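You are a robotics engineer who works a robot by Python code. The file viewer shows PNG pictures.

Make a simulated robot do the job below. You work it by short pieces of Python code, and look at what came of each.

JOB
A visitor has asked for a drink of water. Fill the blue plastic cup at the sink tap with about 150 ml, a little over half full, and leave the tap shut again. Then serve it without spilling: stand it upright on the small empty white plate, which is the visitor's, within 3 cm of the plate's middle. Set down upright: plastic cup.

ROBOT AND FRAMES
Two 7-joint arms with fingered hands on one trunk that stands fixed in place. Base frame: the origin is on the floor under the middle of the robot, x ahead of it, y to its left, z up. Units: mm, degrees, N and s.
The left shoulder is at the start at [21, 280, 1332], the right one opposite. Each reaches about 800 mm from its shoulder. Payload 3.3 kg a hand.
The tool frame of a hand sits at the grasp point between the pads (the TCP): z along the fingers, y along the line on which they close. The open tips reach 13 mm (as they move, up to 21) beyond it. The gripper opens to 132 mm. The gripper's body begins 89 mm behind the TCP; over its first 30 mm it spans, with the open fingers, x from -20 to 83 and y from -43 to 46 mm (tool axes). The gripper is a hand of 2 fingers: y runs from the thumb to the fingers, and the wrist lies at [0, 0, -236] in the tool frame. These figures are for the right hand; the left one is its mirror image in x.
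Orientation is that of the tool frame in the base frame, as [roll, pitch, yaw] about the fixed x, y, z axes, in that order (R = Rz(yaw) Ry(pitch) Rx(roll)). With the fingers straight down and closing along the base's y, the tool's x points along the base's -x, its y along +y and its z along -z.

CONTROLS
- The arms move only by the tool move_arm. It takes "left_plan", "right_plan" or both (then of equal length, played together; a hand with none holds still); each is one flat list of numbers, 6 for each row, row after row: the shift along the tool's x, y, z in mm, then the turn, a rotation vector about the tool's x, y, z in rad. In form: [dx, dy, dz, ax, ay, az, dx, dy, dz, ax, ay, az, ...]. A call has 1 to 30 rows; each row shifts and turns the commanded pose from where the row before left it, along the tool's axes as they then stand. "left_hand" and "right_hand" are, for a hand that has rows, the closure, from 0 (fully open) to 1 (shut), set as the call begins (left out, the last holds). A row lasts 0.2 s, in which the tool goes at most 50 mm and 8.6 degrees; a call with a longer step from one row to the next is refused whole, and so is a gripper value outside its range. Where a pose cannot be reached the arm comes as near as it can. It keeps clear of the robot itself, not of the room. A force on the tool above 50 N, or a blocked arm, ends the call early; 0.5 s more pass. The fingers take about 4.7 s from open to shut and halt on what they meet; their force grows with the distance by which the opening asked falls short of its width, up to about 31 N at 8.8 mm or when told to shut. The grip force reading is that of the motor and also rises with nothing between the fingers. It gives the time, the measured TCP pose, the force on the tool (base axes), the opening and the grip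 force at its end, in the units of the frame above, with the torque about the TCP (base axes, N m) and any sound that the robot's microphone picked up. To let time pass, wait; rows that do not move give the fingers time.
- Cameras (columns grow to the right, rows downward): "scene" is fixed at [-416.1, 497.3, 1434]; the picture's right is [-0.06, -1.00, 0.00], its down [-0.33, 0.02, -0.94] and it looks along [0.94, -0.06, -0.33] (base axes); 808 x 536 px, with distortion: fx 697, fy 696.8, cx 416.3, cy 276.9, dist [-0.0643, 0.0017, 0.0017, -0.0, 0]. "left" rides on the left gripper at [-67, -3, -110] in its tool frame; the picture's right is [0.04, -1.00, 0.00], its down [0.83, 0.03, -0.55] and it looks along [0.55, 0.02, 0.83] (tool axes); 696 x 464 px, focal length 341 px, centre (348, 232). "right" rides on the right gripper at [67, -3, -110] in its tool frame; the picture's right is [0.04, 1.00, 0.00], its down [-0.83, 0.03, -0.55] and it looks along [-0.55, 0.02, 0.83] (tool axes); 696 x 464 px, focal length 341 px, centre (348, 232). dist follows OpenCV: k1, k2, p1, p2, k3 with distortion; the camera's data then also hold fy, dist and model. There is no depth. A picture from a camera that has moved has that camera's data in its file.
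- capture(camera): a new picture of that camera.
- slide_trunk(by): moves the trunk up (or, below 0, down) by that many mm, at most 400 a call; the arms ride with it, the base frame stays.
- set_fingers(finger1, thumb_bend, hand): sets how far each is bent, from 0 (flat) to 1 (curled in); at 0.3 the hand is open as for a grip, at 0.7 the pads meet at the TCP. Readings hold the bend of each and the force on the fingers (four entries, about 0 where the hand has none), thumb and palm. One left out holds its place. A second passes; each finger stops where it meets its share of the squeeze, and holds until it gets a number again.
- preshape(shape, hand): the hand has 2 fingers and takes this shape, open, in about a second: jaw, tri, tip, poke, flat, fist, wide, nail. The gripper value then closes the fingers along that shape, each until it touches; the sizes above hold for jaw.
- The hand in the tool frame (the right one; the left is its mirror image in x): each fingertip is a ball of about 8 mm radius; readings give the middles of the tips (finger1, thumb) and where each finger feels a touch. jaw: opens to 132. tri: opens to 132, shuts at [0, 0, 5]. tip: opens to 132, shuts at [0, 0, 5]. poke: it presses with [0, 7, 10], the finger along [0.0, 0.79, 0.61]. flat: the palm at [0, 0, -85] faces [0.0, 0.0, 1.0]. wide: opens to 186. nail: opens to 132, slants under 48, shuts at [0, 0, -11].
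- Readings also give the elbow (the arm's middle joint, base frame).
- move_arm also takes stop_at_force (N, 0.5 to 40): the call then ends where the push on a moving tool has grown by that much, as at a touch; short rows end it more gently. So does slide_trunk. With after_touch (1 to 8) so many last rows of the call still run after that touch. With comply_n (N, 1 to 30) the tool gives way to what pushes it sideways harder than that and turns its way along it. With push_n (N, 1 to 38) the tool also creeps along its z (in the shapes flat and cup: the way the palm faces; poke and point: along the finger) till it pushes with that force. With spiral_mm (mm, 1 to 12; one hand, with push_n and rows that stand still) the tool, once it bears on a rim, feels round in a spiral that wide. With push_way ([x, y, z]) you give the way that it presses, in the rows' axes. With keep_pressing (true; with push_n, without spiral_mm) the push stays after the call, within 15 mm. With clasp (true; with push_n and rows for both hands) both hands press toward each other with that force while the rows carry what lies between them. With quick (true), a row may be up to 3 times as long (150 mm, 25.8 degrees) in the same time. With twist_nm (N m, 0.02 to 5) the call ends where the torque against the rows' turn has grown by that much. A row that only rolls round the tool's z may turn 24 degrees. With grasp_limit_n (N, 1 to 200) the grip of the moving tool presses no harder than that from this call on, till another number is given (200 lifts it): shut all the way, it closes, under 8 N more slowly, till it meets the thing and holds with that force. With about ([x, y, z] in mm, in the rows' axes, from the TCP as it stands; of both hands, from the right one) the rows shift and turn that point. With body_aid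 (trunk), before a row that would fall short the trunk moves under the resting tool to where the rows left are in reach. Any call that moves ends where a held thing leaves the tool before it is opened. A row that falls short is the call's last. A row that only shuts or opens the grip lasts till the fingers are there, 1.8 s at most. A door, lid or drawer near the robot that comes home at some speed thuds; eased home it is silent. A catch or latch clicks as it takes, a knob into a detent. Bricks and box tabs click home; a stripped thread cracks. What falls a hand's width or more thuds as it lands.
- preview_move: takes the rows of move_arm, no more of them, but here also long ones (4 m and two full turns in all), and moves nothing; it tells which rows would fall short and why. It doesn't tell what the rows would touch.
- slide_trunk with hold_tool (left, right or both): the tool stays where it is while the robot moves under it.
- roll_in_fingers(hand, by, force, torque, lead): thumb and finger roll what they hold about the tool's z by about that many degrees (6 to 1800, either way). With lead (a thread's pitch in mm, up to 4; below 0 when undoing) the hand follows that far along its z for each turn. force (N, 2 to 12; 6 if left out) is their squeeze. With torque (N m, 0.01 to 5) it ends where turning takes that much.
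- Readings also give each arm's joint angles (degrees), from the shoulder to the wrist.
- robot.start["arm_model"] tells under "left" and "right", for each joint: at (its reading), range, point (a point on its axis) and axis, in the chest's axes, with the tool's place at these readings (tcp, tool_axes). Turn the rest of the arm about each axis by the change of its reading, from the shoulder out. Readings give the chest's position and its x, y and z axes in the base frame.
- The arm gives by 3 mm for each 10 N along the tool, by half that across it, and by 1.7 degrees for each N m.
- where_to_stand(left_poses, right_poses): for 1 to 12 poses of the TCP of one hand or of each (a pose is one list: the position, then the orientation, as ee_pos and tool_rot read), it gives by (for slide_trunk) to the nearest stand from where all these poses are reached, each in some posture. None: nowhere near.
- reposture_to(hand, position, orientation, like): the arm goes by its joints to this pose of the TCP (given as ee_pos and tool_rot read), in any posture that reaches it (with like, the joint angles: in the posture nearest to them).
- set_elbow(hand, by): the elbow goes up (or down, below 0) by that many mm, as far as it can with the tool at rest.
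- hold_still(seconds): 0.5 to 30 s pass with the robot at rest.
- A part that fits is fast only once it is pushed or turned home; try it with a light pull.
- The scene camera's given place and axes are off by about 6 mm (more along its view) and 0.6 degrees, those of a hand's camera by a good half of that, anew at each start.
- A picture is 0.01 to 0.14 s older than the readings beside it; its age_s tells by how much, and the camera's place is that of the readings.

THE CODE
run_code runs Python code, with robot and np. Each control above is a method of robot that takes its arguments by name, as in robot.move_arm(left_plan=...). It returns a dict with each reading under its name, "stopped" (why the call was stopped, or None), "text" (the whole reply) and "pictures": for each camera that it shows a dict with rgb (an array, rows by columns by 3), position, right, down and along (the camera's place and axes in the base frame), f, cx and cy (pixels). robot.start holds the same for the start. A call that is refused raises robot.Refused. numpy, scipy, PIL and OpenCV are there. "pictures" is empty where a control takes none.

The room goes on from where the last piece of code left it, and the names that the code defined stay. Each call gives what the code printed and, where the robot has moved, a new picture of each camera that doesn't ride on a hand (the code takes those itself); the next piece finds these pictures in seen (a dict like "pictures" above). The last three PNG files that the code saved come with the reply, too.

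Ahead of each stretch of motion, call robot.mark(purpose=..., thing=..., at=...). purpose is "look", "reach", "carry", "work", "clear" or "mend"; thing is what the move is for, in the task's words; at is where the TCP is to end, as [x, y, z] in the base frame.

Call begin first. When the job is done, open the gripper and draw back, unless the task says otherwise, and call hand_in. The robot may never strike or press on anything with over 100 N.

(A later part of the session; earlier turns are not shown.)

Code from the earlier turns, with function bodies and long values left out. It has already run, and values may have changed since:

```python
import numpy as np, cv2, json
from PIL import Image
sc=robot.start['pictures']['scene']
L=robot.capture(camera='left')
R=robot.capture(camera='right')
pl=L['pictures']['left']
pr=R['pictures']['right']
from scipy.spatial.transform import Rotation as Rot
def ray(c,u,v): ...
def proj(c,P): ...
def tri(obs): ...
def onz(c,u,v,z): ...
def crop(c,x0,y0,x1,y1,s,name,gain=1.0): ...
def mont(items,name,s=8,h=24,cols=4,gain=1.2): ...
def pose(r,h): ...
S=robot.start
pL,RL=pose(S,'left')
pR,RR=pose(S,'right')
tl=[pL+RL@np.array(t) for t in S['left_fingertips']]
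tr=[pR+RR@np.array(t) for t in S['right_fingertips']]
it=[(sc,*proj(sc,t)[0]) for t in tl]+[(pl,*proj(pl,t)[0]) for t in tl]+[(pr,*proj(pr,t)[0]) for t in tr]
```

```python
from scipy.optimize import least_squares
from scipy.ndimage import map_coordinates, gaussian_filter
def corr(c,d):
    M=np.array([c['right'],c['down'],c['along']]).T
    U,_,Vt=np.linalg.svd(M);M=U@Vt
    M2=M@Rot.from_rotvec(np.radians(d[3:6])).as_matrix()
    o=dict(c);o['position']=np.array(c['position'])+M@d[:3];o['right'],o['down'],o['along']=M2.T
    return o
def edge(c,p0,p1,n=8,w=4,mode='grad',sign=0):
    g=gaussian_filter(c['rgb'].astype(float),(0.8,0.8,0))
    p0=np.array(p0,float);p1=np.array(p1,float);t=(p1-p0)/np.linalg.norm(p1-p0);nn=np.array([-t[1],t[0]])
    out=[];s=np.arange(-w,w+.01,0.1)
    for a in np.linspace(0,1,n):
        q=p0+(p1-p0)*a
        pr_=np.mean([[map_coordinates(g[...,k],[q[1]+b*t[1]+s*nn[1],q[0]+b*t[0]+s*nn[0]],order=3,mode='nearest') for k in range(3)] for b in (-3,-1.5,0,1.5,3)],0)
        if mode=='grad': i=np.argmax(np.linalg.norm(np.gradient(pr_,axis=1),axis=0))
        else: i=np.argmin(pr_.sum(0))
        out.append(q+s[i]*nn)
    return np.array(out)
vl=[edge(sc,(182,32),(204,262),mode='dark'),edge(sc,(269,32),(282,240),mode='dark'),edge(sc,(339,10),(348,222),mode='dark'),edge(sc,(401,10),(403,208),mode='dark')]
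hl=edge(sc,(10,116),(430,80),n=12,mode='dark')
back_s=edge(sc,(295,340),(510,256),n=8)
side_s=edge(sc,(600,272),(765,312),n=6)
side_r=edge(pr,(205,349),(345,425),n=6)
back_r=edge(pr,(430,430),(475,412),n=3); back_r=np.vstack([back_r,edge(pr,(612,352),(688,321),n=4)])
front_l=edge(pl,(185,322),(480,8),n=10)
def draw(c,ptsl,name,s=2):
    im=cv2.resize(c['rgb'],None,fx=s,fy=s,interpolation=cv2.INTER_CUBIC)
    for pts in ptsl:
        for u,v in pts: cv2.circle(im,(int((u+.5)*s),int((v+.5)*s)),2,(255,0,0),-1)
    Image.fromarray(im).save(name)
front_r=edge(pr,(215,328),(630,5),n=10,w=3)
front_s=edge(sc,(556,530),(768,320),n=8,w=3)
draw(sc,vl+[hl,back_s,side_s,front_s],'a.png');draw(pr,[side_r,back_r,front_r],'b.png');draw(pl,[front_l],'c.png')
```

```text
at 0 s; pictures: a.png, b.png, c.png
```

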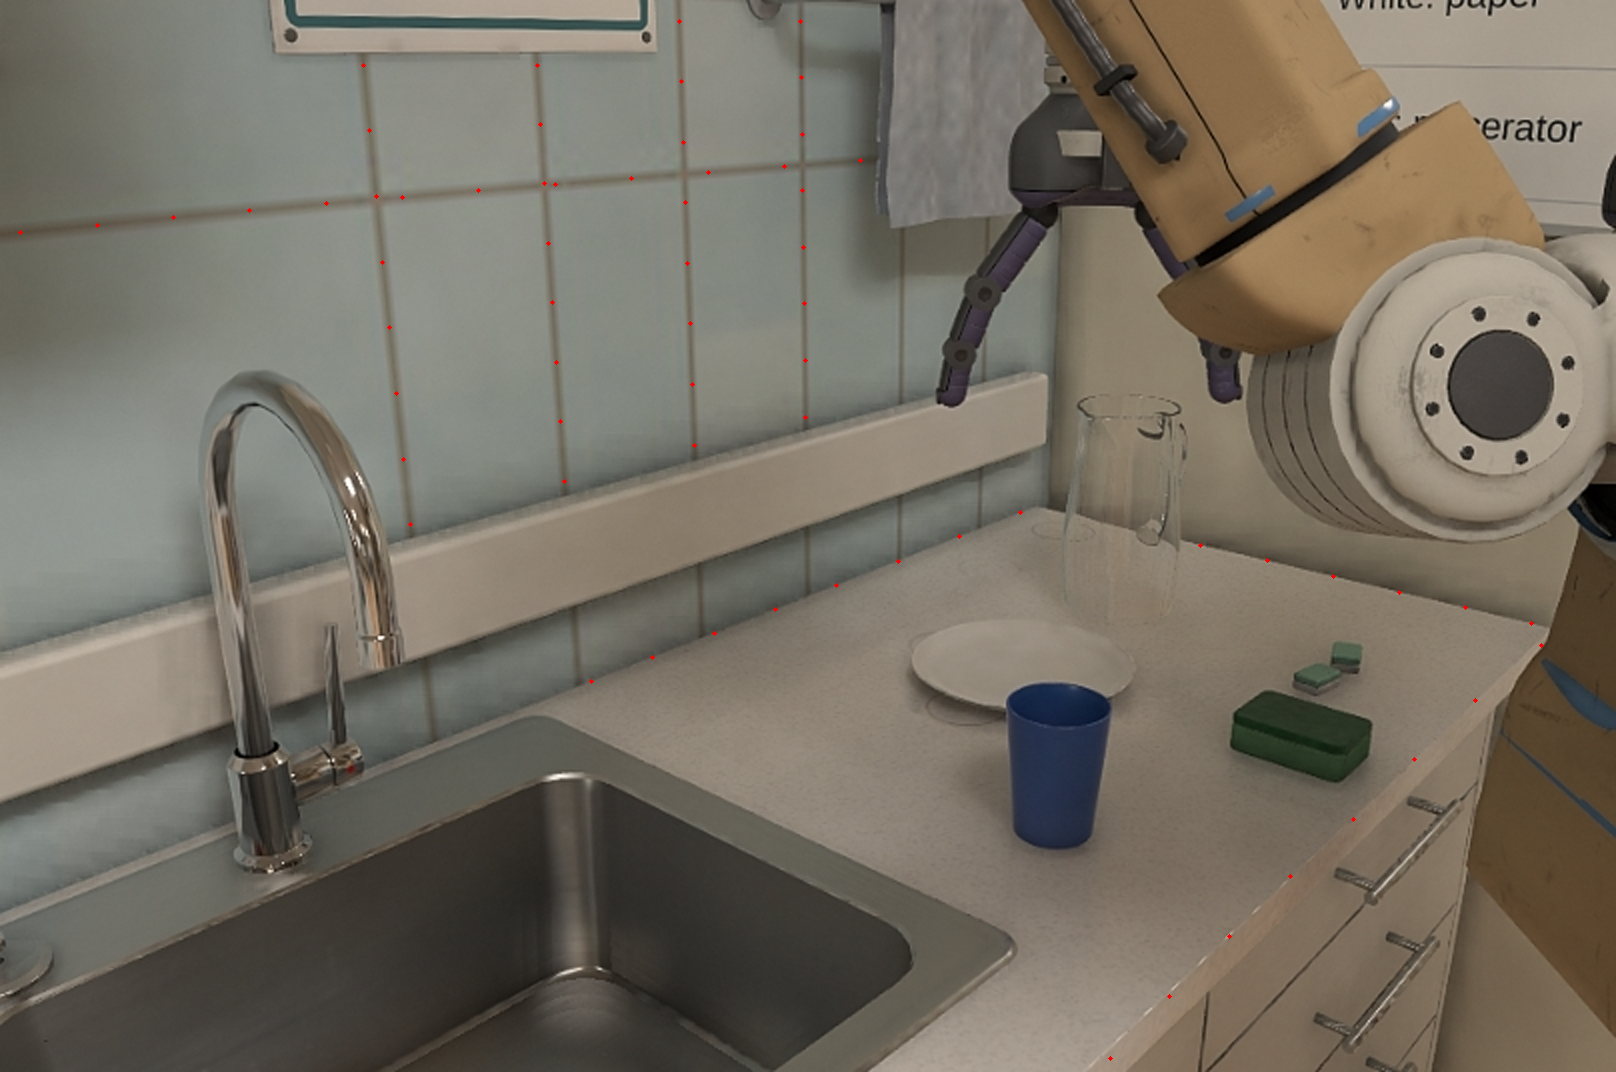

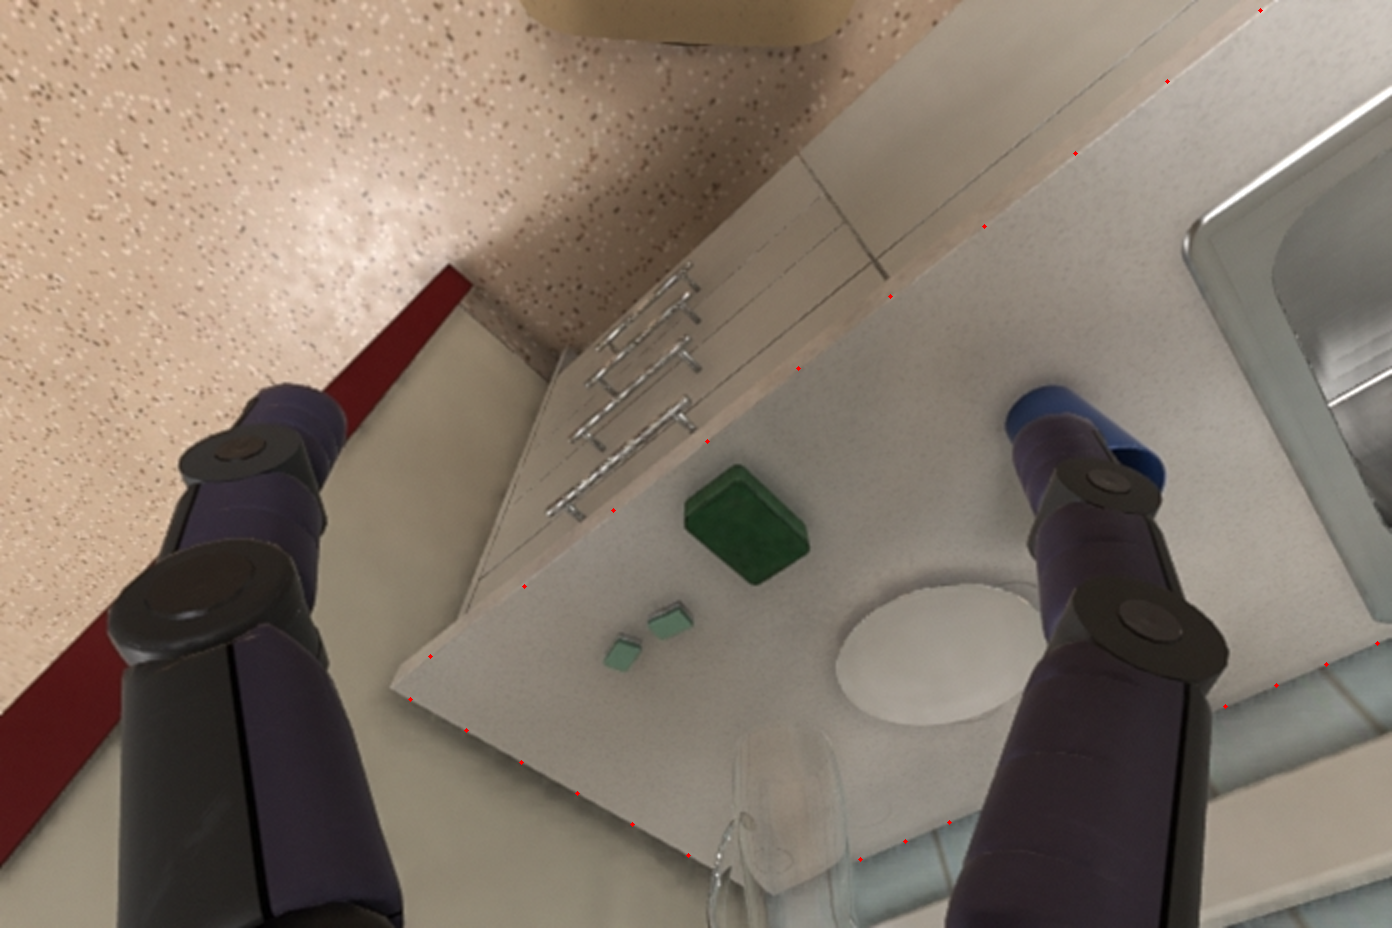

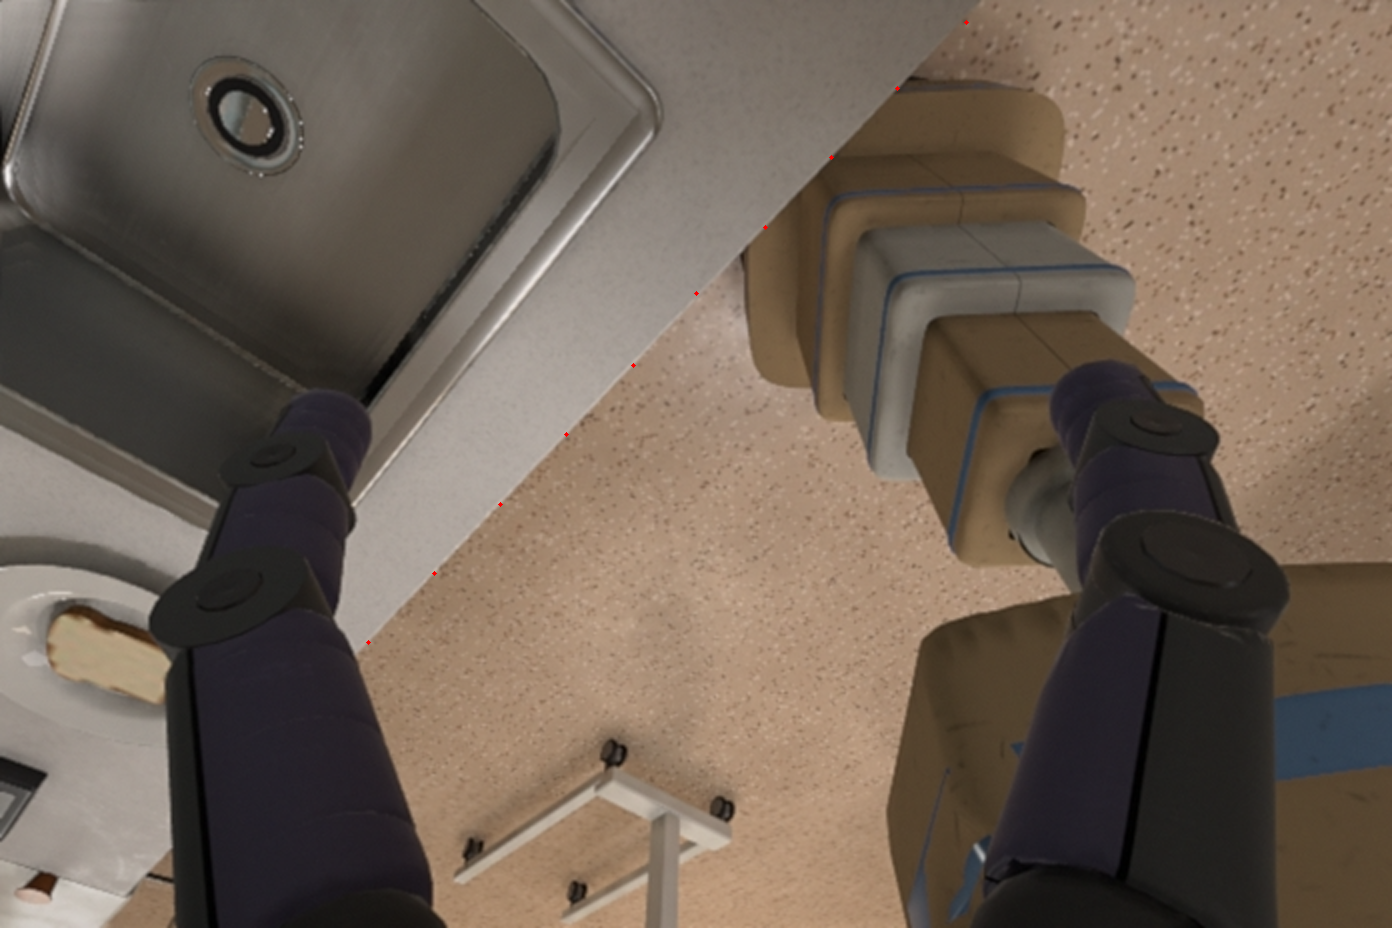

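```python
def lineres(c,pts,P,dv):
    n=np.cross(P-c['position'],dv);n/=np.linalg.norm(n)
    return np.array([n@ray(c,u+.5,v+.5)[1] for u,v in pts])*c['f']
def dirres(c,pts,dv):
    o,d=ray(c,*(pts[len(pts)//2]+.5))
    r=lineres(c,pts,o+1000*d,dv);return r-r.mean()
Z=np.array([0,0,1.])
shared=[[('s',507.7,472.8),('r',590.8,121.5),('l',331.3,55)],
 [('s',658,336),('r',335,311.7)],[('s',673.2,324.7),('r',311,328)],[('s',651,359.6),('r',372.5,266.5)]]
def res(x):
    C={'s':corr(sc,x[0:6]),'l':corr(pl,x[6:12]),'r':corr(pr,x[12:18])}
    zc,th,f,b,sd=x[18:23]
    n=np.array([np.cos(th),np.sin(th),0]);t=np.array([np.sin(th),-np.cos(th),0])
    r=[x[0:3]/np.array([5,5,8]),x[3:6]/.5,x[6:9]/3,x[9:12]/.3,x[12:15]/3,x[15:18]/.3]
    r.append((proj(C['s'],tl)-.5-[[475.5,196.4],[611.5,194.3]]).ravel()/1.0)
    r.append((proj(C['l'],tl)-.5-[[161.8,214.7],[548.3,200.2]]).ravel()/2.5)
    r.append((proj(C['r'],tr)-.5-[[529.6,226.8],[149.1,211.9]]).ravel()/2.5)
    for l in vl: r.append(dirres(C['s'],l,Z)/.6)
    r.append(dirres(C['s'],hl,t)/.6)
    for k,p,P,dv in [('s',back_s,n*b,t),('r',back_r,n*b,t),('s',side_s,t*sd,n),('r',side_r,t*sd,n),('s',front_s[:-1],n*f,t),('r',front_r,n*f,t),('l',front_l[:-1],n*f,t)]:
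        r.append(lineres(C[k],p,P+Z*zc,dv)/1.2)
    for i,ob in enumerate(shared):
        P=x[23+3*i:26+3*i]
        for k,u,v in ob: r.append((proj(C[k],P)[0]-.5-[u,v])/1.0)
    r.append([(x[25]-zc)/2])
    return np.concatenate(r)
x0=np.r_[np.zeros(18),915,np.radians(48),320,900,780,330,342,915,672,6,930,714,-37,930,580,50,945]
sol=least_squares(res,x0,loss='soft_l1');X=sol.x
print(X[:18].reshape(3,6));print(X[18],np.degrees(X[19]),X[20:23]);print(X[23:].reshape(-1,3));print(sol.cost,len(sol.fun))
print(np.sqrt(np.diag(np.linalg.inv(sol.jac.T@sol.jac)))[:23])
dS,dL,dR=X[0:6],X[6:12],X[12:18]
cs,cl,cr=corr(sc,dS),corr(pl,dL),corr(pr,dR)
ZC=X[18];th=X[19];N=np.array([np.cos(th),np.sin(th),0]);T=np.array([np.sin(th),-np.cos(th),0])
def nt(p): return np.array([p@N,p@T,p[2]])
for nm,(u,v),z in [('tap base',(136.6,426),ZC+5),('sink back right',(269,358),ZC+2),('sink FR',(508,473),ZC),('cup base',(527,413),ZC),('plate',(512,332),ZC+18),('jug',(560,300),ZC)]:
    p=onz(cs,u,v,z);print(nm,p,nt(p))
```

```text
[[-3.52 -0.01  4.28  0.1  -0.63  0.13]
 [-0.1   2.74  1.18 -0.04 -0.01 -0.09]
 [ 2.22 -3.58  0.56 -0.   -0.12 -0.11]]
908.8254444697573 45.011598033538036 [379.3  998.61 775.29]
[[328.17 347.01 909.25]
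 [689.89  13.08 926.25]
 [733.74 -32.46 928.32]
 [568.37  72.97 940.32]]
9.647318061379476 146
[3.17 1.63 4.67 0.12 0.24 0.12 1.03 1.08 1.16 0.26 0.24 0.22 0.95 0.88
 1.13 0.16 0.2  0.19 2.8  0.   1.29 5.16 7.39]
tap base [461.97 854.44 913.83] [ 930.9  -277.33  913.83]
sink back right [680.37 697.94 910.83] [974.61 -12.23 910.83]
sink FR [328.57 347.45 908.83] [478.02 -13.25 908.83]
cup base [473.89 293.5  908.83] [542.6  127.66 908.83]
plate [726.34 269.99 926.83] [704.44 322.83 926.83]
jug [923.65 131.58 908.83] [746.05 560.24 908.83]
at 0 s; pictures: none, as the robot has not moved
```

```python
def W(n,t,z): return N*n+T*t+Z*z
def onplane(c,u,v,nrm,val):
    o,d=ray(c,u,v);return o+d*(val-o@nrm)/(d@nrm)
A=lambda x,y:(80+x/5,170+y/5)
B=lambda x,y:(440+x/8,290+y/8)
Cc=lambda x,y:(400+x/5,170+y/5)
base=onz(cs,*A(283,1275),ZC+6);print('base',base,nt(base))
for nm,xy in [('outlet',(556,810)),('top',(240,115))]:
    p=onplane(cs,*A(*xy),T,base@T);print(nm,p,nt(p))
for nm,xy in [('lever top',(427,712)),('lever root',(449,1008)),('hub',(455,1062)),('body top',(243,1025))]:
    p=onplane(cs,*A(*xy),N,base@N);print(nm,p,nt(p))
def circres(c,pts,cx,cy,z,r):
    P=np.array([onz(c,u,v,z) for u,v in pts]);return np.hypot(P[:,0]-cx,P[:,1]-cy)-r
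rim_s=[B(*p) for p in [(504,495),(540,447),(620,415),(700,408),(800,421),(880,453),(927,510),(890,560),(820,587),(745,596),(660,588),(560,552)]]
bot_s=[B(*p) for p in [(537,1005),(575,1045),(640,1070),(710,1078),(780,1068),(835,1035)]]
rim_r=[Cc(*p) for p in [(785,266),(835,266),(885,285),(912,325),(908,372)]]
bot_r=[Cc(*p) for p in [(513,215),(528,170),(575,128),(625,114),(660,118)]]
f=lambda x:np.r_[circres(cs,rim_s,x[0],x[1],x[2],x[3]),circres(cr,rim_r,x[0],x[1],x[2],x[3]),circres(cs,bot_s,x[0],x[1],ZC+1,x[4]),circres(cr,bot_r,x[0],x[1],ZC+1,x[4])]
s=least_squares(f,[474,293,1005,37,28]);print('cup',s.x,s.fun);cup=s.x
pl_s=[B(*p) for p in [(128,320),(180,235),(320,178),(520,157),(720,172),(900,230),(1000,300),(1026,355),(985,425),(930,465),(490,512),(350,480),(200,415)]]
pl_r=[Cc(*p) for p in [(90,815),(130,725),(230,648),(330,616),(430,609),(530,632),(590,680),(540,892),(440,943),(310,963),(200,943),(120,890)]]
f=lambda x:np.r_[circres(cs,pl_s,*x),circres(cr,pl_r,*x)]
s=least_squares(f,[726,270,927,95]);print('plate',s.x,s.fun);plate=s.x
for z in (720,740,760):
    p=onz(cl,123.5,58,z);print('drain',p,nt(p))
for nm,c,u,v in [('inner FR',cl,279,55),('inner front',cl,230,140),('left rim inner',cl,50,218),('left rim outer',cl,50,238),('inner back',cs,150,437),('inner right',cs,380,425),('inner front',cs,420,514)]:
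    p=onz(c,u,v,ZC+2);print(nm,nt(p))
def Rtool(yaw,pitch,roll=0,hand='left'):
    y,p=np.radians([yaw,pitch]);z=np.array([np.cos(y)*np.cos(p),np.sin(y)*np.cos(p),-np.sin(p)])
    up=np.array([np.cos(y)*np.sin(p),np.sin(y)*np.sin(p),np.cos(p)])
    x=-up if hand=='left' else up
    return np.c_[x,np.cross(z,x),z]@Rot.from_euler('z',roll,degrees=True).as_matrix()
def P6(p,R): return [float(v) for v in np.r_[p,Rot.from_matrix(R).as_euler('xyz',degrees=True)]]
print(robot.where_to_stand(right_poses=[P6(W(740,-277,980),Rtool(70,0,hand='right'))])['text'])
print(robot.where_to_stand(left_poses=[P6(W(931,-200,1050),Rtool(46,10))])['text'])
for pt in (20,30,40,50):
    print(pt,robot.where_to_stand(left_poses=[P6([plate[0],plate[1],990],Rtool(0,pt))])['text'])
    print(pt,robot.where_to_stand(left_poses=[P6(W(740,-277,815),Rtool(50,pt))])['text'])
```

```text
base [463.03 854.63 914.83] [ 931.78 -276.71  914.83]
outlet [ 329.23  720.77 1113.92] [ 742.52 -276.71 1113.92]
top [ 407.73  799.31 1260.77] [ 853.56 -276.71 1260.77]
lever top [ 510.21  807.47 1067.08] [ 931.78 -210.   1067.08]
lever root [506.27 811.41 976.3 ] [ 931.78 -215.58  976.3 ]
hub [505.92 811.75 958.97] [ 931.78 -216.06  958.97]
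body top [463.25 854.41 994.  ] [ 931.78 -276.41  994.  ]
cup [ 466.48  296.38 1010.41   37.2    27.42] [ 0.02 -1.36  0.24  1.14  0.84 -0.17 -0.68 -1.14 -0.01  1.12  0.91 -0.47
  0.24  0.1   0.07 -0.18 -0.68  0.4  -0.15 -0.65 -0.7  -0.6   0.09 -0.23
 -0.35  0.35  0.73  1.1 ]
plate [720.47 272.36 932.61  99.45] [-0.51 -0.39  0.06 -0.03  1.3  -0.85 -0.36  0.45 -0.55  1.    1.9  -0.38
 -0.84  0.46 -0.22  0.61  0.2   0.14 -0.26 -2.15  1.28  1.62  0.24 -1.47
 -1.25]
drain [318.18 718.05 720.  ] [ 732.78 -282.61  720.  ]
drain [320.   706.19 740.  ] [ 725.68 -272.93  740.  ]
drain [321.82 694.33 760.  ] [ 718.58 -263.26  760.  ]
inner FR [524.89 -56.63 910.83]
inner front [ 511.93 -190.34  910.83]
left rim inner [ 657.08 -498.9   910.83]
left rim outer [ 644.37 -540.64  910.83]
inner back [ 894.49 -276.61  910.83]
inner right [678.83 -40.37 910.83]
inner front [ 506.6  -148.86  910.83]
solution.py:74: UserWarning: Gimbal lock detected. Setting third angle to zero since it is not possible to uniquely determine all angles.
by: None
by: -300.0
20 by: -300.0
20 by: -200.0
30 by: -300.0
30 by: -100.0
40 by: -200.0
40 by: -100.0
50 by: None
50 by: -100.0
at 0 s; pictures: scene
```

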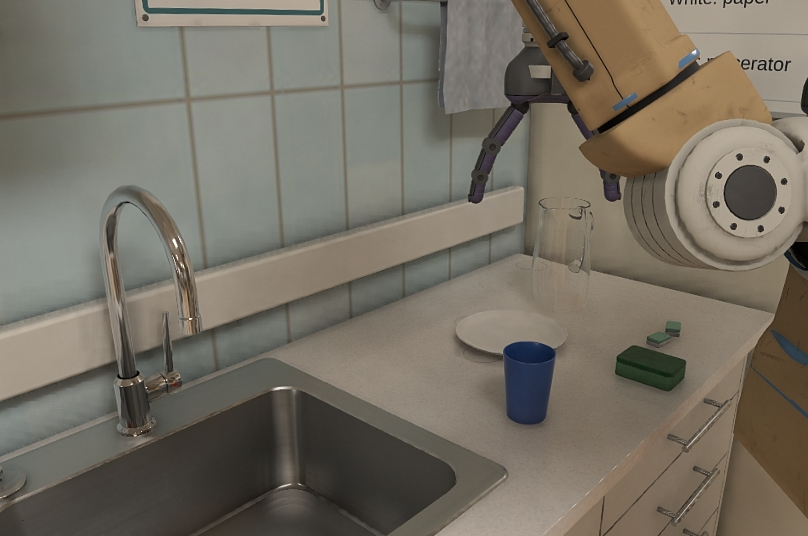

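```python
import warnings;warnings.filterwarnings('ignore')
AM=robot.start['arm_model']
def rotm(a,t):
    K=np.array([[0,-a[2],a[1]],[a[2],0,-a[0]],[-a[1],a[0],0]]);return np.eye(3)+np.sin(t)*K+(1-np.cos(t))*K@K
def fk(h,q,cp,cR):
    m=AM[h];Rm=np.eye(3);t=np.zeros(3);pts=[];axs=[]
    for i in range(7):
        p=np.array(m['point'][i]);a=np.array(m['axis'][i]);a=a/np.linalg.norm(a)
        pts.append(Rm@p+t);axs.append(Rm@a)
        Ri=rotm(a,np.radians(q[i]-m['at'][i]));t=t+Rm@(p-Ri@p);Rm=Rm@Ri
    tcp=Rm@np.array(m['tcp'])+t;Rt=Rm@np.array(m['tool_axes']).T
    return cR@tcp+cp,cR@Rt,np.array(pts)@cR.T+cp,np.array(axs)@cR.T
cp0=np.array(S['chest position']);cR0=np.array(S['chest axes']).T
print(fk('left',S['left_joint angles'],cp0,cR0)[:3])
def ik(h,p,Rt,q0,cp,cR=cR0,it=80):
    q=np.array(q0,float);rg=np.array(AM[h]['range'])
    for k in range(it):
        tp,tR,pts,axs=fk(h,q,cp,cR)
        e=np.r_[p-tp,200*Rot.from_matrix(Rt@tR.T).as_rotvec()]
        if np.linalg.norm(e)<0.2:break
        J=np.vstack([np.cross(axs,tp-pts).T,200*axs.T])
        for _ in range(2):
            dq=np.degrees(J.T@np.linalg.solve(J@J.T+25*np.eye(6),e))
            blk=((q<=rg[:,0]+1e-6)&(dq<0))|((q>=rg[:,1]-1e-6)&(dq>0))
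            if not blk.any():break
            J[:,blk]=0
        dq*=min(1,20/max(1e-9,np.abs(dq).max()))
        q=np.clip(q+dq,rg[:,0],rg[:,1])
    return q,np.linalg.norm(e),pts
rng=np.random.default_rng(0);rg=np.array(AM['left']['range'])
def sols(p,Rt,dz,n=25):
    o=[]
    for i in range(n):
        q,e,pts=ik('left',np.array(p,float),Rt,rng.uniform(rg[:,0],rg[:,1]),cp0+Z*dz)
        if e<1:o.append(np.r_[q,pts[3]])
    o=np.array(o)
    return o[np.argsort(o[:,-1])] if len(o) else o
np.set_printoptions(precision=1,suppress=True,linewidth=150)
for dz in (-150,-200):
    for nm,p,Rt in [('cup',[cup[0],cup[1],988],Rtool(0,35)),('sink',W(740,-277,812),Rtool(50,35)),('lever',W(931,-212,1050),Rtool(50,20)),('plate',[plate[0],plate[1],995],Rtool(0,35))]:
        o=sols(p,Rt,dz);print(dz,nm,len(o))
        if len(o):print(o[[0,len(o)//2,-1]])
crop(pl,80,15,170,105,10,'a.png',1.3)
print(proj(cs,[W(742,-277,834),W(742,-277,795),W(742,-277,732)]))
```

```text
(array([ 310.04,  323.35, 1276.25]), array([[-1.,  0.,  0.],
       [ 0.,  1., -0.],
       [-0., -0., -1.]]), array([[  20.65,  214.1 , 1332.03],
       [  20.66,  280.2 , 1332.02],
       [  40.28,  328.37, 1402.19],
       [ 109.76,  425.85, 1569.67],
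       [ 260.69,  295.3 , 1555.71],
       [ 309.28,  323.43, 1512.56],
       [ 309.49,  323.4 , 1457.56]]))
-150 cup 10
[[  18.8  -22.7   24.3  136.8  -24.5  -95.3   81.7  132.3  178.6  931.3]
 [ -62.1  130.4   55.4  136.7  -58.5  -51.3 -102.3  211.2  486.7 1263.8]
 [ -44.2  147.    24.3  136.8  -31.   -50.9 -101.1  214.6  429.  1342.9]]
-150 sink 22
[[   4.     9.5   59.2   96.2  -14.1  -50.6   96.7   53.7  352.3  900.4]
 [  72.3    9.3  122.9   96.5    4.7  -56.8  -16.1  285.8  350.6 1080.2]
 [ -66.   118.2  -17.5   96.2   12.9  -48.3 -110.3  150.9  540.8 1209.9]]
-150 lever 20
[[  42.3   34.7   30.8   66.3    6.5  -48.7   87.9  193.6  457.8 1026.6]
 [  64.3   18.4   60.5   65.1   20.3  -39.8   33.1  268.4  395.3 1077.1]
 [ -57.6  143.9  -29.9   66.4   -1.9  -20.1  -79.5  225.7  463.3 1282.3]]
-150 plate 17
[[  55.9   -7.8    7.9   61.3   15.8  -59.9   68.4  275.1  244.3 1042. ]
 [  83.2   25.5  -75.6   56.   -40.   -31.3 -172.   294.2  380.8 1155.3]
 [ 109.9  -15.5  147.    61.1   18.4   -6.6  -60.6  296.7  217.1 1255.7]]
-200 cup 17
[[  26.2  -13.9   15.6  138.3  -14.2 -107.2   83.3  169.9  217.5  888.2]
 [  44.4   43.4  -51.4  138.4   69.1 -107.1   83.7  191.3  464.4  981.7]
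 [ -33.2  147.    26.   138.3  -36.6  -40.6  -96.6  180.3  428.4 1327.5]]
-200 sink 23
[[  16.9    5.4   69.1  103.8  -14.9  -62.6   81.4  112.6  333.8  859.4]
 [ -52.3   66.9   32.3  103.9  -12.9  -47.  -169.9  -44.5  554.  1052. ]
 [ -57.4  131.1  -34.2  103.8   15.1  -47.7  -98.4  184.8  510.1 1208.5]]
-200 lever 19
[[  49.4   35.4   29.3   67.3   10.1  -54.5   81.3  210.6  460.1 1000.8]
 [  53.2   71.7  -28.4   65.1  -27.6  -44.2  170.3  118.9  552.5 1089. ]
 [ -47.7  142.6  -27.9   67.5   -4.7  -15.3  -87.8  203.1  467.6 1263.2]]
-200 plate 17
[[  59.7   -0.9   -0.8   63.4    2.4  -67.9   88.7  285.8  275.  1008.4]
 [  69.3   16.8  -27.4   57.4  -40.2  -56.   149.3  293.7  351.8 1054.7]
 [ 115.2  -16.5  143.6   61.5   23.5   -2.8  -58.5  287.8  213.4 1231.1]]
[[217.1 531.9]
 [220.4 556.1]
 [225.6 593.5]]
at 0 s; pictures: a.png
```

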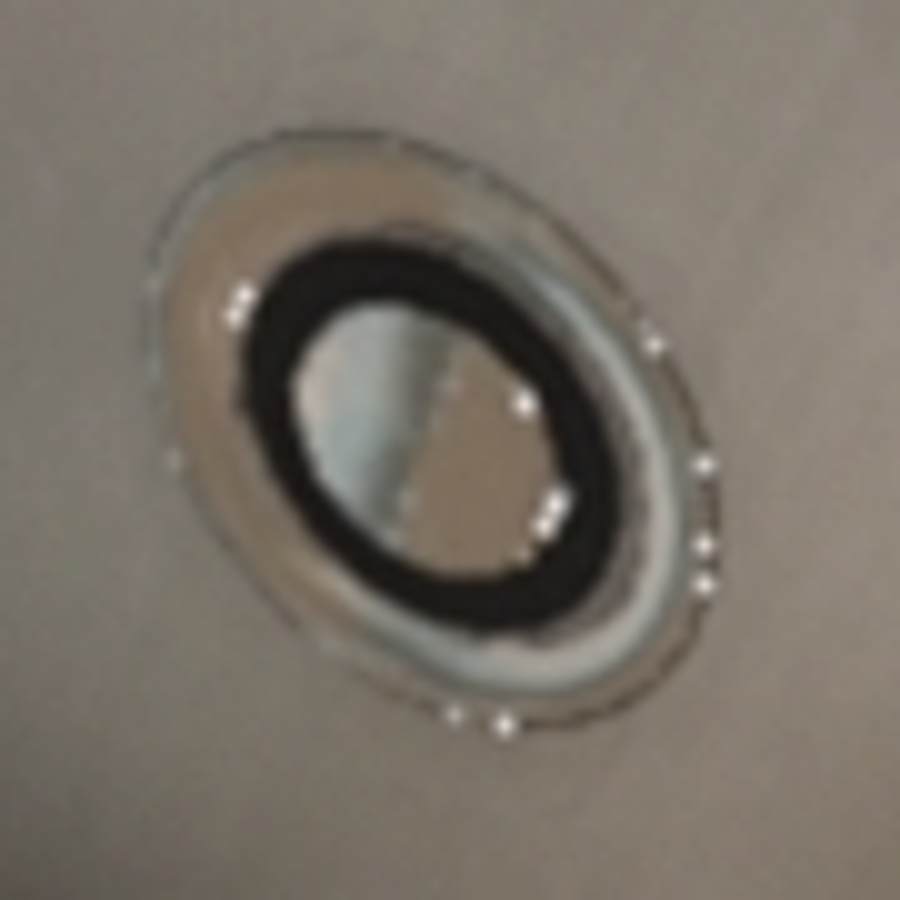

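```python
def ik_free(h,p,Rt,q0,cp,cR=cR0,fix=None,it=40):
    q=np.array(q0,float)
    for k in range(it):
        tp,tR,pts,axs=fk(h,q,cp,cR)
        e=np.r_[p-tp,200*Rot.from_matrix(Rt@tR.T).as_rotvec()]
        J=np.vstack([np.cross(axs,tp-pts).T,200*axs.T])
        if np.linalg.norm(e)<0.2:break
        dq=np.degrees(J.T@np.linalg.solve(J@J.T+9*np.eye(6),e));dq*=min(1,20/np.abs(dq).max());q=q+dq
    return q,np.linalg.norm(e),pts,J
def walk(h,p,Rt,q0,dz,step=15,n=14):
    rg=np.array(AM[h]['range'])
    q1,e,pts=ik(h,np.array(p,float),Rt,q0,cp0+Z*dz,it=200)
    if e>1: return [('fail',e,q1)]
    out=[]
    for sg in (1,-1):
        q=q1.copy();prev=None;o=[]
        for i in range(n):
            q,e,pts,J=ik_free(h,np.array(p,float),Rt,q,cp0+Z*dz)
            if (q<rg[:,0]-.5).any() or (q>rg[:,1]+.5).any():break
            o.append(np.r_[q,pts[3]])
            nv=np.linalg.svd(J)[2][-1]
            if prev is None: nv*=sg*np.sign(nv[2])
            elif nv@prev<0: nv=-nv
            prev=nv;q=q+step*nv
        out=o[::-1] if sg==1 else out+o[1:]
    return np.array(out)
for dz in (-150,):
    for nm,p,Rt in [('cup',[cup[0],cup[1],988],Rtool(10,35)),('sink',W(740,-277,812),Rtool(50,35)),('oversink',W(700,-230,1030),Rtool(50,35)),('lever',W(931,-212,1050),Rtool(58,15)),('plate',[plate[0],plate[1],995],Rtool(0,35))]:
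        print(dz,nm);print(walk('left',p,Rt,[120,35,-120,90,0,-30,-140],dz))
        if nm in('cup','sink','lever'):print(walk('left',p,Rt,[-50,135,0,90,0,-30,-100],dz))
```

```text
-150 cup
[[ 116.1   31.7 -123.1  135.6  -84.4  -48.7  -61.8  261.6  413.2 1281.6]
 [ 122.3   27.5 -132.4  135.7  -75.4  -48.4  -61.5  258.   396.  1308.1]
 [ 127.7   22.2 -141.2  135.8  -66.   -48.1  -61.   253.6  373.6 1332.6]]
[('fail', np.float64(1.303769744028605), array([-64.4, 147. ,  57.8, 135.5, -84. , -48.8, -63.7]))]
-150 sink
[[ -45.2   91.9  -10.3   96.4    7.5  -45.1 -144.3   43.4  571.5 1165.3]
 [ -34.2   90.8  -20.2   96.4    7.3  -45.  -145.6   39.4  571.6 1162.4]
 [ -23.5   90.5  -30.6   96.4    7.2  -45.  -146.    38.3  571.6 1161.5]
 [ -12.8   90.4  -41.2   96.4    7.1  -45.  -146.2   37.7  571.6 1161.1]
 [  -2.1   90.3  -51.7   96.4    7.1  -45.  -146.4   37.4  571.6 1160.8]
 [   8.5   90.3  -62.3   96.4    7.1  -45.  -146.4   37.1  571.6 1160.6]
 [  19.1   90.3  -72.9   96.4    7.1  -45.  -146.5   36.9  571.6 1160.5]
 [  29.8   90.2  -83.4   96.4    7.   -45.  -146.5   36.8  571.6 1160.3]
 [  40.4   90.3  -94.    96.4    7.   -45.  -146.6   36.6  571.6 1160.2]
 [  51.    90.3 -104.6   96.4    7.   -45.  -146.7   36.4  571.6 1160. ]
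 [  61.7   90.3 -115.2   96.4    7.   -45.  -146.7   36.2  571.6 1159.9]
 [  72.3   90.3 -125.8   96.4    7.   -45.  -146.8   36.   571.6 1159.7]
 [  83.    90.4 -136.3   96.4    7.   -45.  -146.9   35.6  571.6 1159.5]
 [  93.6   90.5 -146.8   96.4    6.9  -45.  -147.1   35.2  571.6 1159.1]]
[[  57.8   90.3 -111.4   96.4    7.   -45.  -146.7   36.2  571.6 1160. ]
 [  47.2   90.3 -100.8   96.4    7.   -45.  -146.6   36.5  571.6 1160.1]
 [  36.6   90.3  -90.2   96.4    7.   -45.  -146.6   36.6  571.6 1160.2]
 [  25.9   90.3  -79.6   96.4    7.1  -45.  -146.5   36.8  571.6 1160.4]
 [  15.3   90.3  -69.    96.4    7.1  -45.  -146.5   37.   571.6 1160.5]
 [   4.7   90.3  -58.5   96.4    7.1  -45.  -146.4   37.2  571.6 1160.6]
 [  -6.    90.4  -47.9   96.4    7.1  -45.  -146.3   37.5  571.6 1160.9]
 [ -16.6   90.4  -37.4   96.4    7.1  -45.  -146.2   37.9  571.6 1161.2]
 [ -27.4   90.6  -26.8   96.4    7.2  -45.  -145.9   38.6  571.6 1161.8]
 [ -38.2   91.   -16.5   96.4    7.3  -45.1 -145.4   40.2  571.5 1163. ]
 [ -47.8   92.6   -8.5   96.4    7.7  -45.2 -143.4   46.2  571.3 1167.3]
 [ -51.8   95.    -7.    96.4    8.3  -45.4 -140.4   55.3  570.6 1173.4]
 [ -57.7  103.1   -9.6   96.3   10.2  -46.3 -130.1   87.7  564.9 1191.1]
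 [ -62.3  111.4  -13.8   96.3   11.9  -47.3 -119.4  122.1  553.8 1203.8]]
-150 oversink
[[ -10.7  144.4  -39.   128.1  -15.3  -36.4  -95.4   85.3  464.2 1400.2]
 [  -3.6  137.3  -35.5  127.9  -25.6  -36.9  -98.    57.3  489.6 1383.1]
 [   3.8  130.1  -32.9  127.7  -35.7  -37.7 -100.6   33.6  512.8 1359.1]
 [  11.8  123.   -31.5  127.4  -45.7  -38.6 -103.    15.2  532.6 1329.9]
 [  20.7  116.2  -31.9  127.1  -55.   -39.7 -105.1    2.9  548.1 1298.5]
 [  30.8  110.5  -34.7  126.7  -63.2  -40.9 -106.9   -3.5  558.6 1268.7]
 [  41.9  106.2  -40.1  126.4  -69.8  -41.9 -108.3   -5.5  565.  1244. ]
 [  53.4  103.3  -47.4  126.1  -74.7  -42.8 -109.2   -5.2  568.4 1225.3]
 [  65.1  101.4  -55.8  125.9  -78.5  -43.5 -109.8   -4.   570.3 1211.2]
 [  76.6  100.3  -64.7  125.7  -81.5  -44.  -110.3   -2.4  571.3 1200. ]
 [  88.    99.6  -74.   125.5  -84.   -44.5 -110.8   -0.8  571.9 1190.6]]
-150 lever
[[  70.9   72.7  -74.3   65.1  -13.4  -48.6 -168.7  129.5  550.2 1152.1]
 [  79.    72.9  -85.5   64.9  -15.2  -47.8 -163.4  131.7  550.2 1162.3]
 [  87.1   72.5  -96.8   64.7  -16.9  -46.9 -158.1  134.6  549.6 1172.5]
 [  95.    71.7 -108.2   64.6  -18.5  -45.8 -152.6  138.2  548.2 1182.9]
 [ 102.3   70.2 -119.5   64.4  -20.   -44.5 -146.6  142.8  545.9 1194. ]
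 [ 109.    68.  -130.7   64.2  -21.5  -42.9 -139.9  148.7  542.2 1206. ]
 [ 114.5   65.  -141.7   64.   -22.8  -41.  -132.4  156.6  536.7 1218.8]]
[[ -65.2  115.3   37.5   64.   -22.8  -40.8 -131.8  157.2  536.2 1219.8]
 [ -61.3  119.2   26.9   63.8  -23.8  -38.4 -123.3  167.3  528.2 1233. ]
 [ -58.9  123.8   16.8   63.7  -24.2  -35.7 -114.1  179.5  517.6 1245.4]
 [ -58.   128.9    7.2   63.8  -24.   -32.8 -104.3  193.5  504.5 1255.9]
 [ -58.4  134.3   -2.    63.9  -23.   -29.8  -94.3  208.7  489.1 1263.4]
 [ -59.9  139.8  -10.9   64.2  -21.3  -26.9  -84.3  224.3  472.3 1267.1]
 [ -62.1  145.1  -19.6   64.5  -19.   -24.3  -74.2  239.9  454.6 1266.7]]
-150 plate
[[  87.2   25.5  -84.9   56.3  -39.1  -27.4 -165.   295.4  380.3 1170. ]
 [  91.8   25.   -95.7   56.8  -37.4  -23.1 -157.   296.5  377.7 1186.7]
 [  96.2   23.8 -106.6   57.5  -35.   -19.  -149.1  297.4  372.9 1203. ]
 [ 100.4   22.  -117.3   58.4  -31.9  -15.3 -141.1  298.1  365.9 1218.6]
 [ 104.2   19.5 -127.9   59.3  -28.1  -11.9 -133.   298.5  356.4 1233.3]
 [ 107.5   16.5 -138.3   60.1  -23.7   -9.1 -124.8  298.7  344.6 1246.5]]
at 0 s; pictures: none, as the robot has not moved
```

```python
for dz in (-150,):
    for nm,p,Rt in [('cup y30 p45',[cup[0],cup[1],988],Rtool(30,45)),('cup y30 p35',[cup[0],cup[1],988],Rtool(30,35)),('cup y45 p40',[cup[0],cup[1],988],Rtool(45,40)),
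       ('pre y45 p40',np.array([cup[0],cup[1],988])-90*Rtool(45,40)[:,2],Rtool(45,40)),
       ('sink80',W(740,-277,812),Rtool(80,38)),('sink70',W(740,-277,812),Rtool(70,38)),('oversink',W(700,-200,1030),Rtool(75,38)),('mid',W(690,50,1050),Rtool(40,38)),('plate',[plate[0],plate[1],995],Rtool(0,38))]:
        print(dz,nm);print(walk('left',p,Rt,[90,50,-110,90,-20,-60,-140],dz,step=20,n=6))
q0=np.array(S['left_joint angles'])
for dz in (0,-150):
  for yaw in (30,45):
    Rt=Rtool(yaw,40);p=np.array([cup[0],cup[1],988])-100*Rt[:,2]+Z*(dz+150)
    o=walk('left',p,Rt,[90,50,-110,90,-20,-60,-140],dz)
    print(dz,yaw,o)
    if isinstance(o,list):continue
    q1=o[len(o)//2][:7]
    for a in np.linspace(0,1,7):
        tp,tR,pts,_=fk('left',q0+(q1-q0)*a,cp0+Z*dz,cR0);print(tp,tR[:,2],pts[3],pts[5])
```

```text
-150 cup y30 p45
[[ 124.3   17.1 -127.7  121.8  -79.7  -20.5  -49.6  266.4  344.4 1327.4]
 [ 131.5   10.4 -139.   122.8  -67.1  -17.8  -47.7  252.6  314.5 1357.2]]
-150 cup y30 p35
[('fail', np.float64(22.005535905436947), array([  24.8,    3.7,   -6.2,  126.2,  -73.6, -115. , -172. ]))]
-150 cup y45 p40
[('fail', np.float64(52.537528440784456), array([  27.4,   17.3,  -18.9,  121.5,  -44.7, -115. , -172. ]))]
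-150 pre y45 p40
[('fail', np.float64(96.71378750975356), array([  27.3,   22.3,  -28.2,  137.3,  -35.2, -115. , -172. ]))]
-150 sink80
[[  -1.6   60.1   -4.3   87.8  -32.7  -76.  -147.2   44.3  531.6 1034.1]
 [   3.5   63.7  -11.4   86.3  -43.1  -73.8 -134.    56.1  538.8 1049.8]
 [  10.9   67.2  -22.    85.   -50.5  -70.9 -122.5   69.1  544.6 1066.4]
 [  20.2   70.   -35.2   84.   -55.   -67.7 -113.2   81.6  548.3 1082. ]
 [  30.8   71.9  -49.8   83.4  -57.5  -64.6 -106.    92.9  550.3 1095.7]
 [  42.    72.9  -64.8   83.1  -58.8  -61.7 -100.2  103.2  550.9 1107.8]
 [  53.5   73.   -80.1   83.   -59.4  -58.9  -95.   113.2  550.6 1119. ]
 [  64.8   72.3  -95.5   82.9  -59.5  -55.9  -90.1  123.7  549.1 1130.1]
 [  75.7   70.7 -110.9   83.1  -59.1  -52.7  -84.9  135.6  546.3 1141.9]
 [  85.7   67.8 -126.4   83.3  -57.9  -48.8  -79.2  150.1  541.2 1154.9]
 [  93.9   63.3 -141.6   83.8  -55.8  -44.2  -72.4  168.5  532.4 1169.2]]
-150 sink70
[[  -3.9   74.6  -18.6   92.3  -33.8  -62.6 -132.7   41.2  558.6 1094.2]
 [   6.6   77.9  -32.8   92.   -36.3  -60.8 -125.3   52.8  561.7 1108.9]
 [  18.7   79.7  -47.5   91.8  -37.7  -59.4 -120.2   61.8  563.  1119.3]
 [  31.3   80.7  -62.4   91.7  -38.5  -58.3 -116.4   69.1  563.5 1127.2]
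 [  44.2   81.   -77.3   91.6  -39.   -57.3 -113.2   75.7  563.6 1134. ]
 [  57.2   80.8  -92.2   91.6  -39.5  -56.4 -110.    82.4  563.2 1140.6]
 [  69.9   80.1 -107.1   91.5  -39.8  -55.3 -106.7   89.9  562.4 1147.5]
 [  82.2   78.5 -122.2   91.5  -40.   -53.9 -102.7   99.3  560.8 1155.7]
 [  93.4   75.6 -137.3   91.5  -39.9  -52.   -97.4  112.5  557.6 1166.3]]
-150 oversink
[('fail', np.float64(44.73925143478369), array([ 139.1,   61.1, -147. ,  101.8,  -84. ,  -27.7,  -73.7]))]
-150 mid
[[ 123.6   40.6 -122.7  104.1  -83.   -29.8  -80.   226.8  451.6 1299.3]
 [ 131.1   35.5 -136.5  105.7  -73.5  -25.   -76.9  222.1  433.4 1329. ]]
-150 plate
[[  88.2   23.   -83.1   50.9  -43.4  -25.1 -166.3  299.7  368.2 1175.7]
 [  93.7   22.4  -97.4   51.9  -40.9  -18.5 -155.8  300.4  365.  1195.5]
 [  99.    20.7 -111.7   53.3  -37.   -12.6 -145.3  300.7  358.6 1214.6]
 [ 103.8   18.1 -125.8   54.9  -31.8   -7.5 -134.7  300.6  348.8 1232.5]
 [ 107.9   14.5 -139.5   56.5  -25.4   -3.3 -123.8  300.3  335.4 1248.5]]
0 30 [[ 143.4    1.3 -124.9  139.1  -77.4   -4.9  -25.8  208.4  263.8 1555.9]
 [ 149.6   -3.6 -131.8  139.   -66.8   -5.   -25.9  184.2  241.  1571.5]
 [ 155.3   -9.3 -138.4  139.   -56.    -5.1  -26.   159.6  214.8 1581.1]
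 [ 160.5  -15.6 -144.5  138.9  -45.1   -5.2  -26.1  135.5  185.9 1584.2]]
[ 310.   323.3 1276.2] [ 0. -0. -1.] [ 109.8  425.9 1569.7] [ 309.3  323.4 1512.6]
[ 302.9  414.3 1254.9] [ 0.3 -0.3 -0.9] [  14.1  528.5 1486.7] [ 242.4  478.1 1474.2]
[ 327.4  352.2 1192.8] [ 0.3 -0.6 -0.8] [  31.7  571.3 1359.9] [ 253.4  488.9 1370.8]
[ 340.7  194.3 1180.1] [ 0.1 -0.7 -0.7] [ 145.5  543.6 1305.6] [ 306.9  369.4 1335.1]
[ 297.8   80.8 1162.8] [ 0.  -0.6 -0.8] [ 250.6  457.1 1370.5] [ 297.5  220.6 1353.3]
[ 304.8  111.2 1118.5] [ 0.2 -0.1 -1. ] [ 256.1  338.2 1495.8] [ 251.3  145.4 1346.2]
[ 400.1  258.1 1202.3] [ 0.7  0.4 -0.6] [ 159.6  214.8 1581.1] [ 243.4  167.6 1354.2]
0 45 [('fail', np.float64(107.39230751119311), array([  18. ,  -23. ,   11.2,  144. ,  -84. , -115. , -172. ]))]
-150 30 [[ 143.4    1.3 -124.9  139.1  -77.4   -4.9  -25.8  208.4  263.8 1405.9]
 [ 149.6   -3.6 -131.8  139.   -66.8   -5.   -25.9  184.2  241.  1421.5]
 [ 155.3   -9.3 -138.4  139.   -56.    -5.1  -26.   159.6  214.8 1431.1]
 [ 160.5  -15.6 -144.5  138.9  -45.1   -5.2  -26.1  135.5  185.9 1434.2]]
[ 310.   323.3 1126.2] [ 0. -0. -1.] [ 109.8  425.9 1419.7] [ 309.3  323.4 1362.6]
[ 302.9  414.3 1104.9] [ 0.3 -0.3 -0.9] [  14.1  528.5 1336.7] [ 242.4  478.1 1324.2]
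[ 327.4  352.2 1042.8] [ 0.3 -0.6 -0.8] [  31.7  571.3 1209.9] [ 253.4  488.9 1220.8]
[ 340.7  194.3 1030.1] [ 0.1 -0.7 -0.7] [ 145.5  543.6 1155.6] [ 306.9  369.4 1185.1]
[ 297.8   80.8 1012.8] [ 0.  -0.6 -0.8] [ 250.6  457.1 1220.5] [ 297.5  220.6 1203.3]
[304.8 111.2 968.5] [ 0.2 -0.1 -1. ] [ 256.1  338.2 1345.8] [ 251.3  145.4 1196.2]
[ 400.1  258.1 1052.3] [ 0.7  0.4 -0.6] [ 159.6  214.8 1431.1] [ 243.4  167.6 1204.2]
-150 45 [('fail', np.float64(107.39230751119955), array([  18. ,  -23. ,   11.2,  144. ,  -84. , -115. , -172. ]))]
at 0 s; pictures: none, as the robot has not moved
```

```python
def rows_from(p0,R0,wps):
    rows=[];p=np.array(p0,float);Rm=R0
    for q,Rq in wps:
        q=np.array(q,float)
        rows+=list(Rm.T@(q-p))+list(Rot.from_matrix(Rm.T@Rq).as_rotvec());p=q;Rm=Rq
    return [float(v) for v in rows]
cupP=np.array([cup[0],cup[1],988.]);plP=np.array([plate[0],plate[1],995.])
def whole(p1=45,y0=10,y1=70,y2=70,p2=38):
    Ra=Rtool(y0,p1);Rb=Rtool(y1,p1);Rc=Rtool(y2,p2);Rl=Rtool(58,15);sk=W(740,-277,812);lv=W(931,-212,1050)
    return [(cupP-90*Ra[:,2],Ra),(cupP,Ra),(cupP+Z*40,Ra),(W(720,-240,1010),Rb),(sk,Rb),(sk-60*Rb[:,2]+Z*50,Rb),(lv-80*Rl[:,2]-Z*20,Rl),(lv,Rl),(lv-80*Rl[:,2]-Z*20,Rl),(sk-60*Rc[:,2]+Z*50,Rc),(sk,Rc),(W(740,-160,1010),Rtool(55,p2)),(W(720,60,1040),Rtool(28,p2)),(plP+Z*45,Rtool(0,p2)),(plP,Rtool(0,p2))]
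w=whole()
r=robot.preview_move(left_plan=rows_from(pL,RL,[(p+Z*150,R_) for p,R_ in w]))
print(r.keys());print(r['text'])
```

```text
dict_keys(['stopped', 'text', 'left hand would fall short', 'left fingertips at the last pose, as now bent (base frame)', 'pictures'])
left hand would fall short: row 1, 11, 14, 15 (row 1: joint 2, 4 at its end (1 is at the shoulder); short by 15.0 mm and 6.0 degrees; another posture of the arm reaches the last pose; with body_aid the robot looks for a place from which the rows are in reach)
left fingertips at the last pose, as now bent (base frame): [[723.0, 347.0, 1142.0], [723.0, 198.0, 1142.0]]
at 0 s; pictures: scene
```

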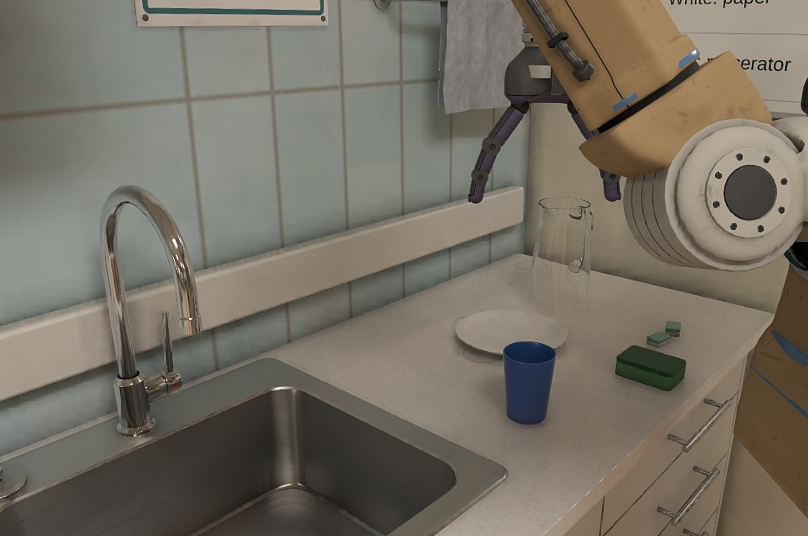

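```python
import time
def pv(w,dz=-150,p0=None,R0=None,hand='left'):
    r=robot.preview_move(**{hand+'_plan':rows_from(pL if p0 is None else p0,RL if R0 is None else R0,[(p-Z*dz,R_) for p,R_ in w])})
    return r['text'].split('\n')[0][:190]
t0=time.time()
for p1 in (45,55,65):
  for y1 in (40,55,70,90):
    w=whole(p1=p1,y0=10,y1=y1,y2=55)
    w[0]=(cupP-50*w[0][1][:,2]+Z*30,w[0][1])
    print(p1,y1,pv(w),round(time.time()-t0))
```

```text
45 40 every row is in reach 1
45 55 every row is in reach 1
45 70 left hand would fall short: row 14, 15 (row 14: joint 1, 2 at its end (1 is at the shoulder); short by 93.0 mm and 9.0 degrees; another posture of the arm reaches the last pose; with body_ai 2
45 90 left hand would fall short: row 5, 6, 14, 15 (row 5: joint 1 at its end (1 is at the shoulder); short by 37.0 mm and 0.0 degrees; another posture of the arm reaches the last pose; with body_ 4
55 40 every row is in reach 4
55 55 every row is in reach 5
55 70 left hand would fall short: row 14, 15 (row 14: joint 1, 2 at its end (1 is at the shoulder); short by 92.0 mm and 9.0 degrees; another posture of the arm reaches the last pose; with body_ai 6
55 90 left hand would fall short: row 5, 14, 15 (row 5: joint 1 at its end (1 is at the shoulder); short by 11.0 mm and 0.0 degrees; another posture of the arm reaches the last pose; with body_aid 8
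65 40 every row is in reach 8
65 55 left hand would fall short: row 12 (row 12: joint 5 at its end (1 is at the shoulder); short by 42.0 mm and 0.0 degrees; another posture of the arm reaches the last pose; with body_aid the r 10
65 70 left hand would fall short: row 14, 15 (row 14: joint 1, 2 at its end (1 is at the shoulder); short by 92.0 mm and 9.0 degrees; another posture of the arm reaches the last pose; with body_ai 11
65 90 left hand would fall short: row 14, 15 (row 14: joint 1, 2 at its end (1 is at the shoulder); short by 92.0 mm and 9.0 degrees; another posture of the arm reaches the last pose; with body_ai 13
at 0 s; pictures: scene
```

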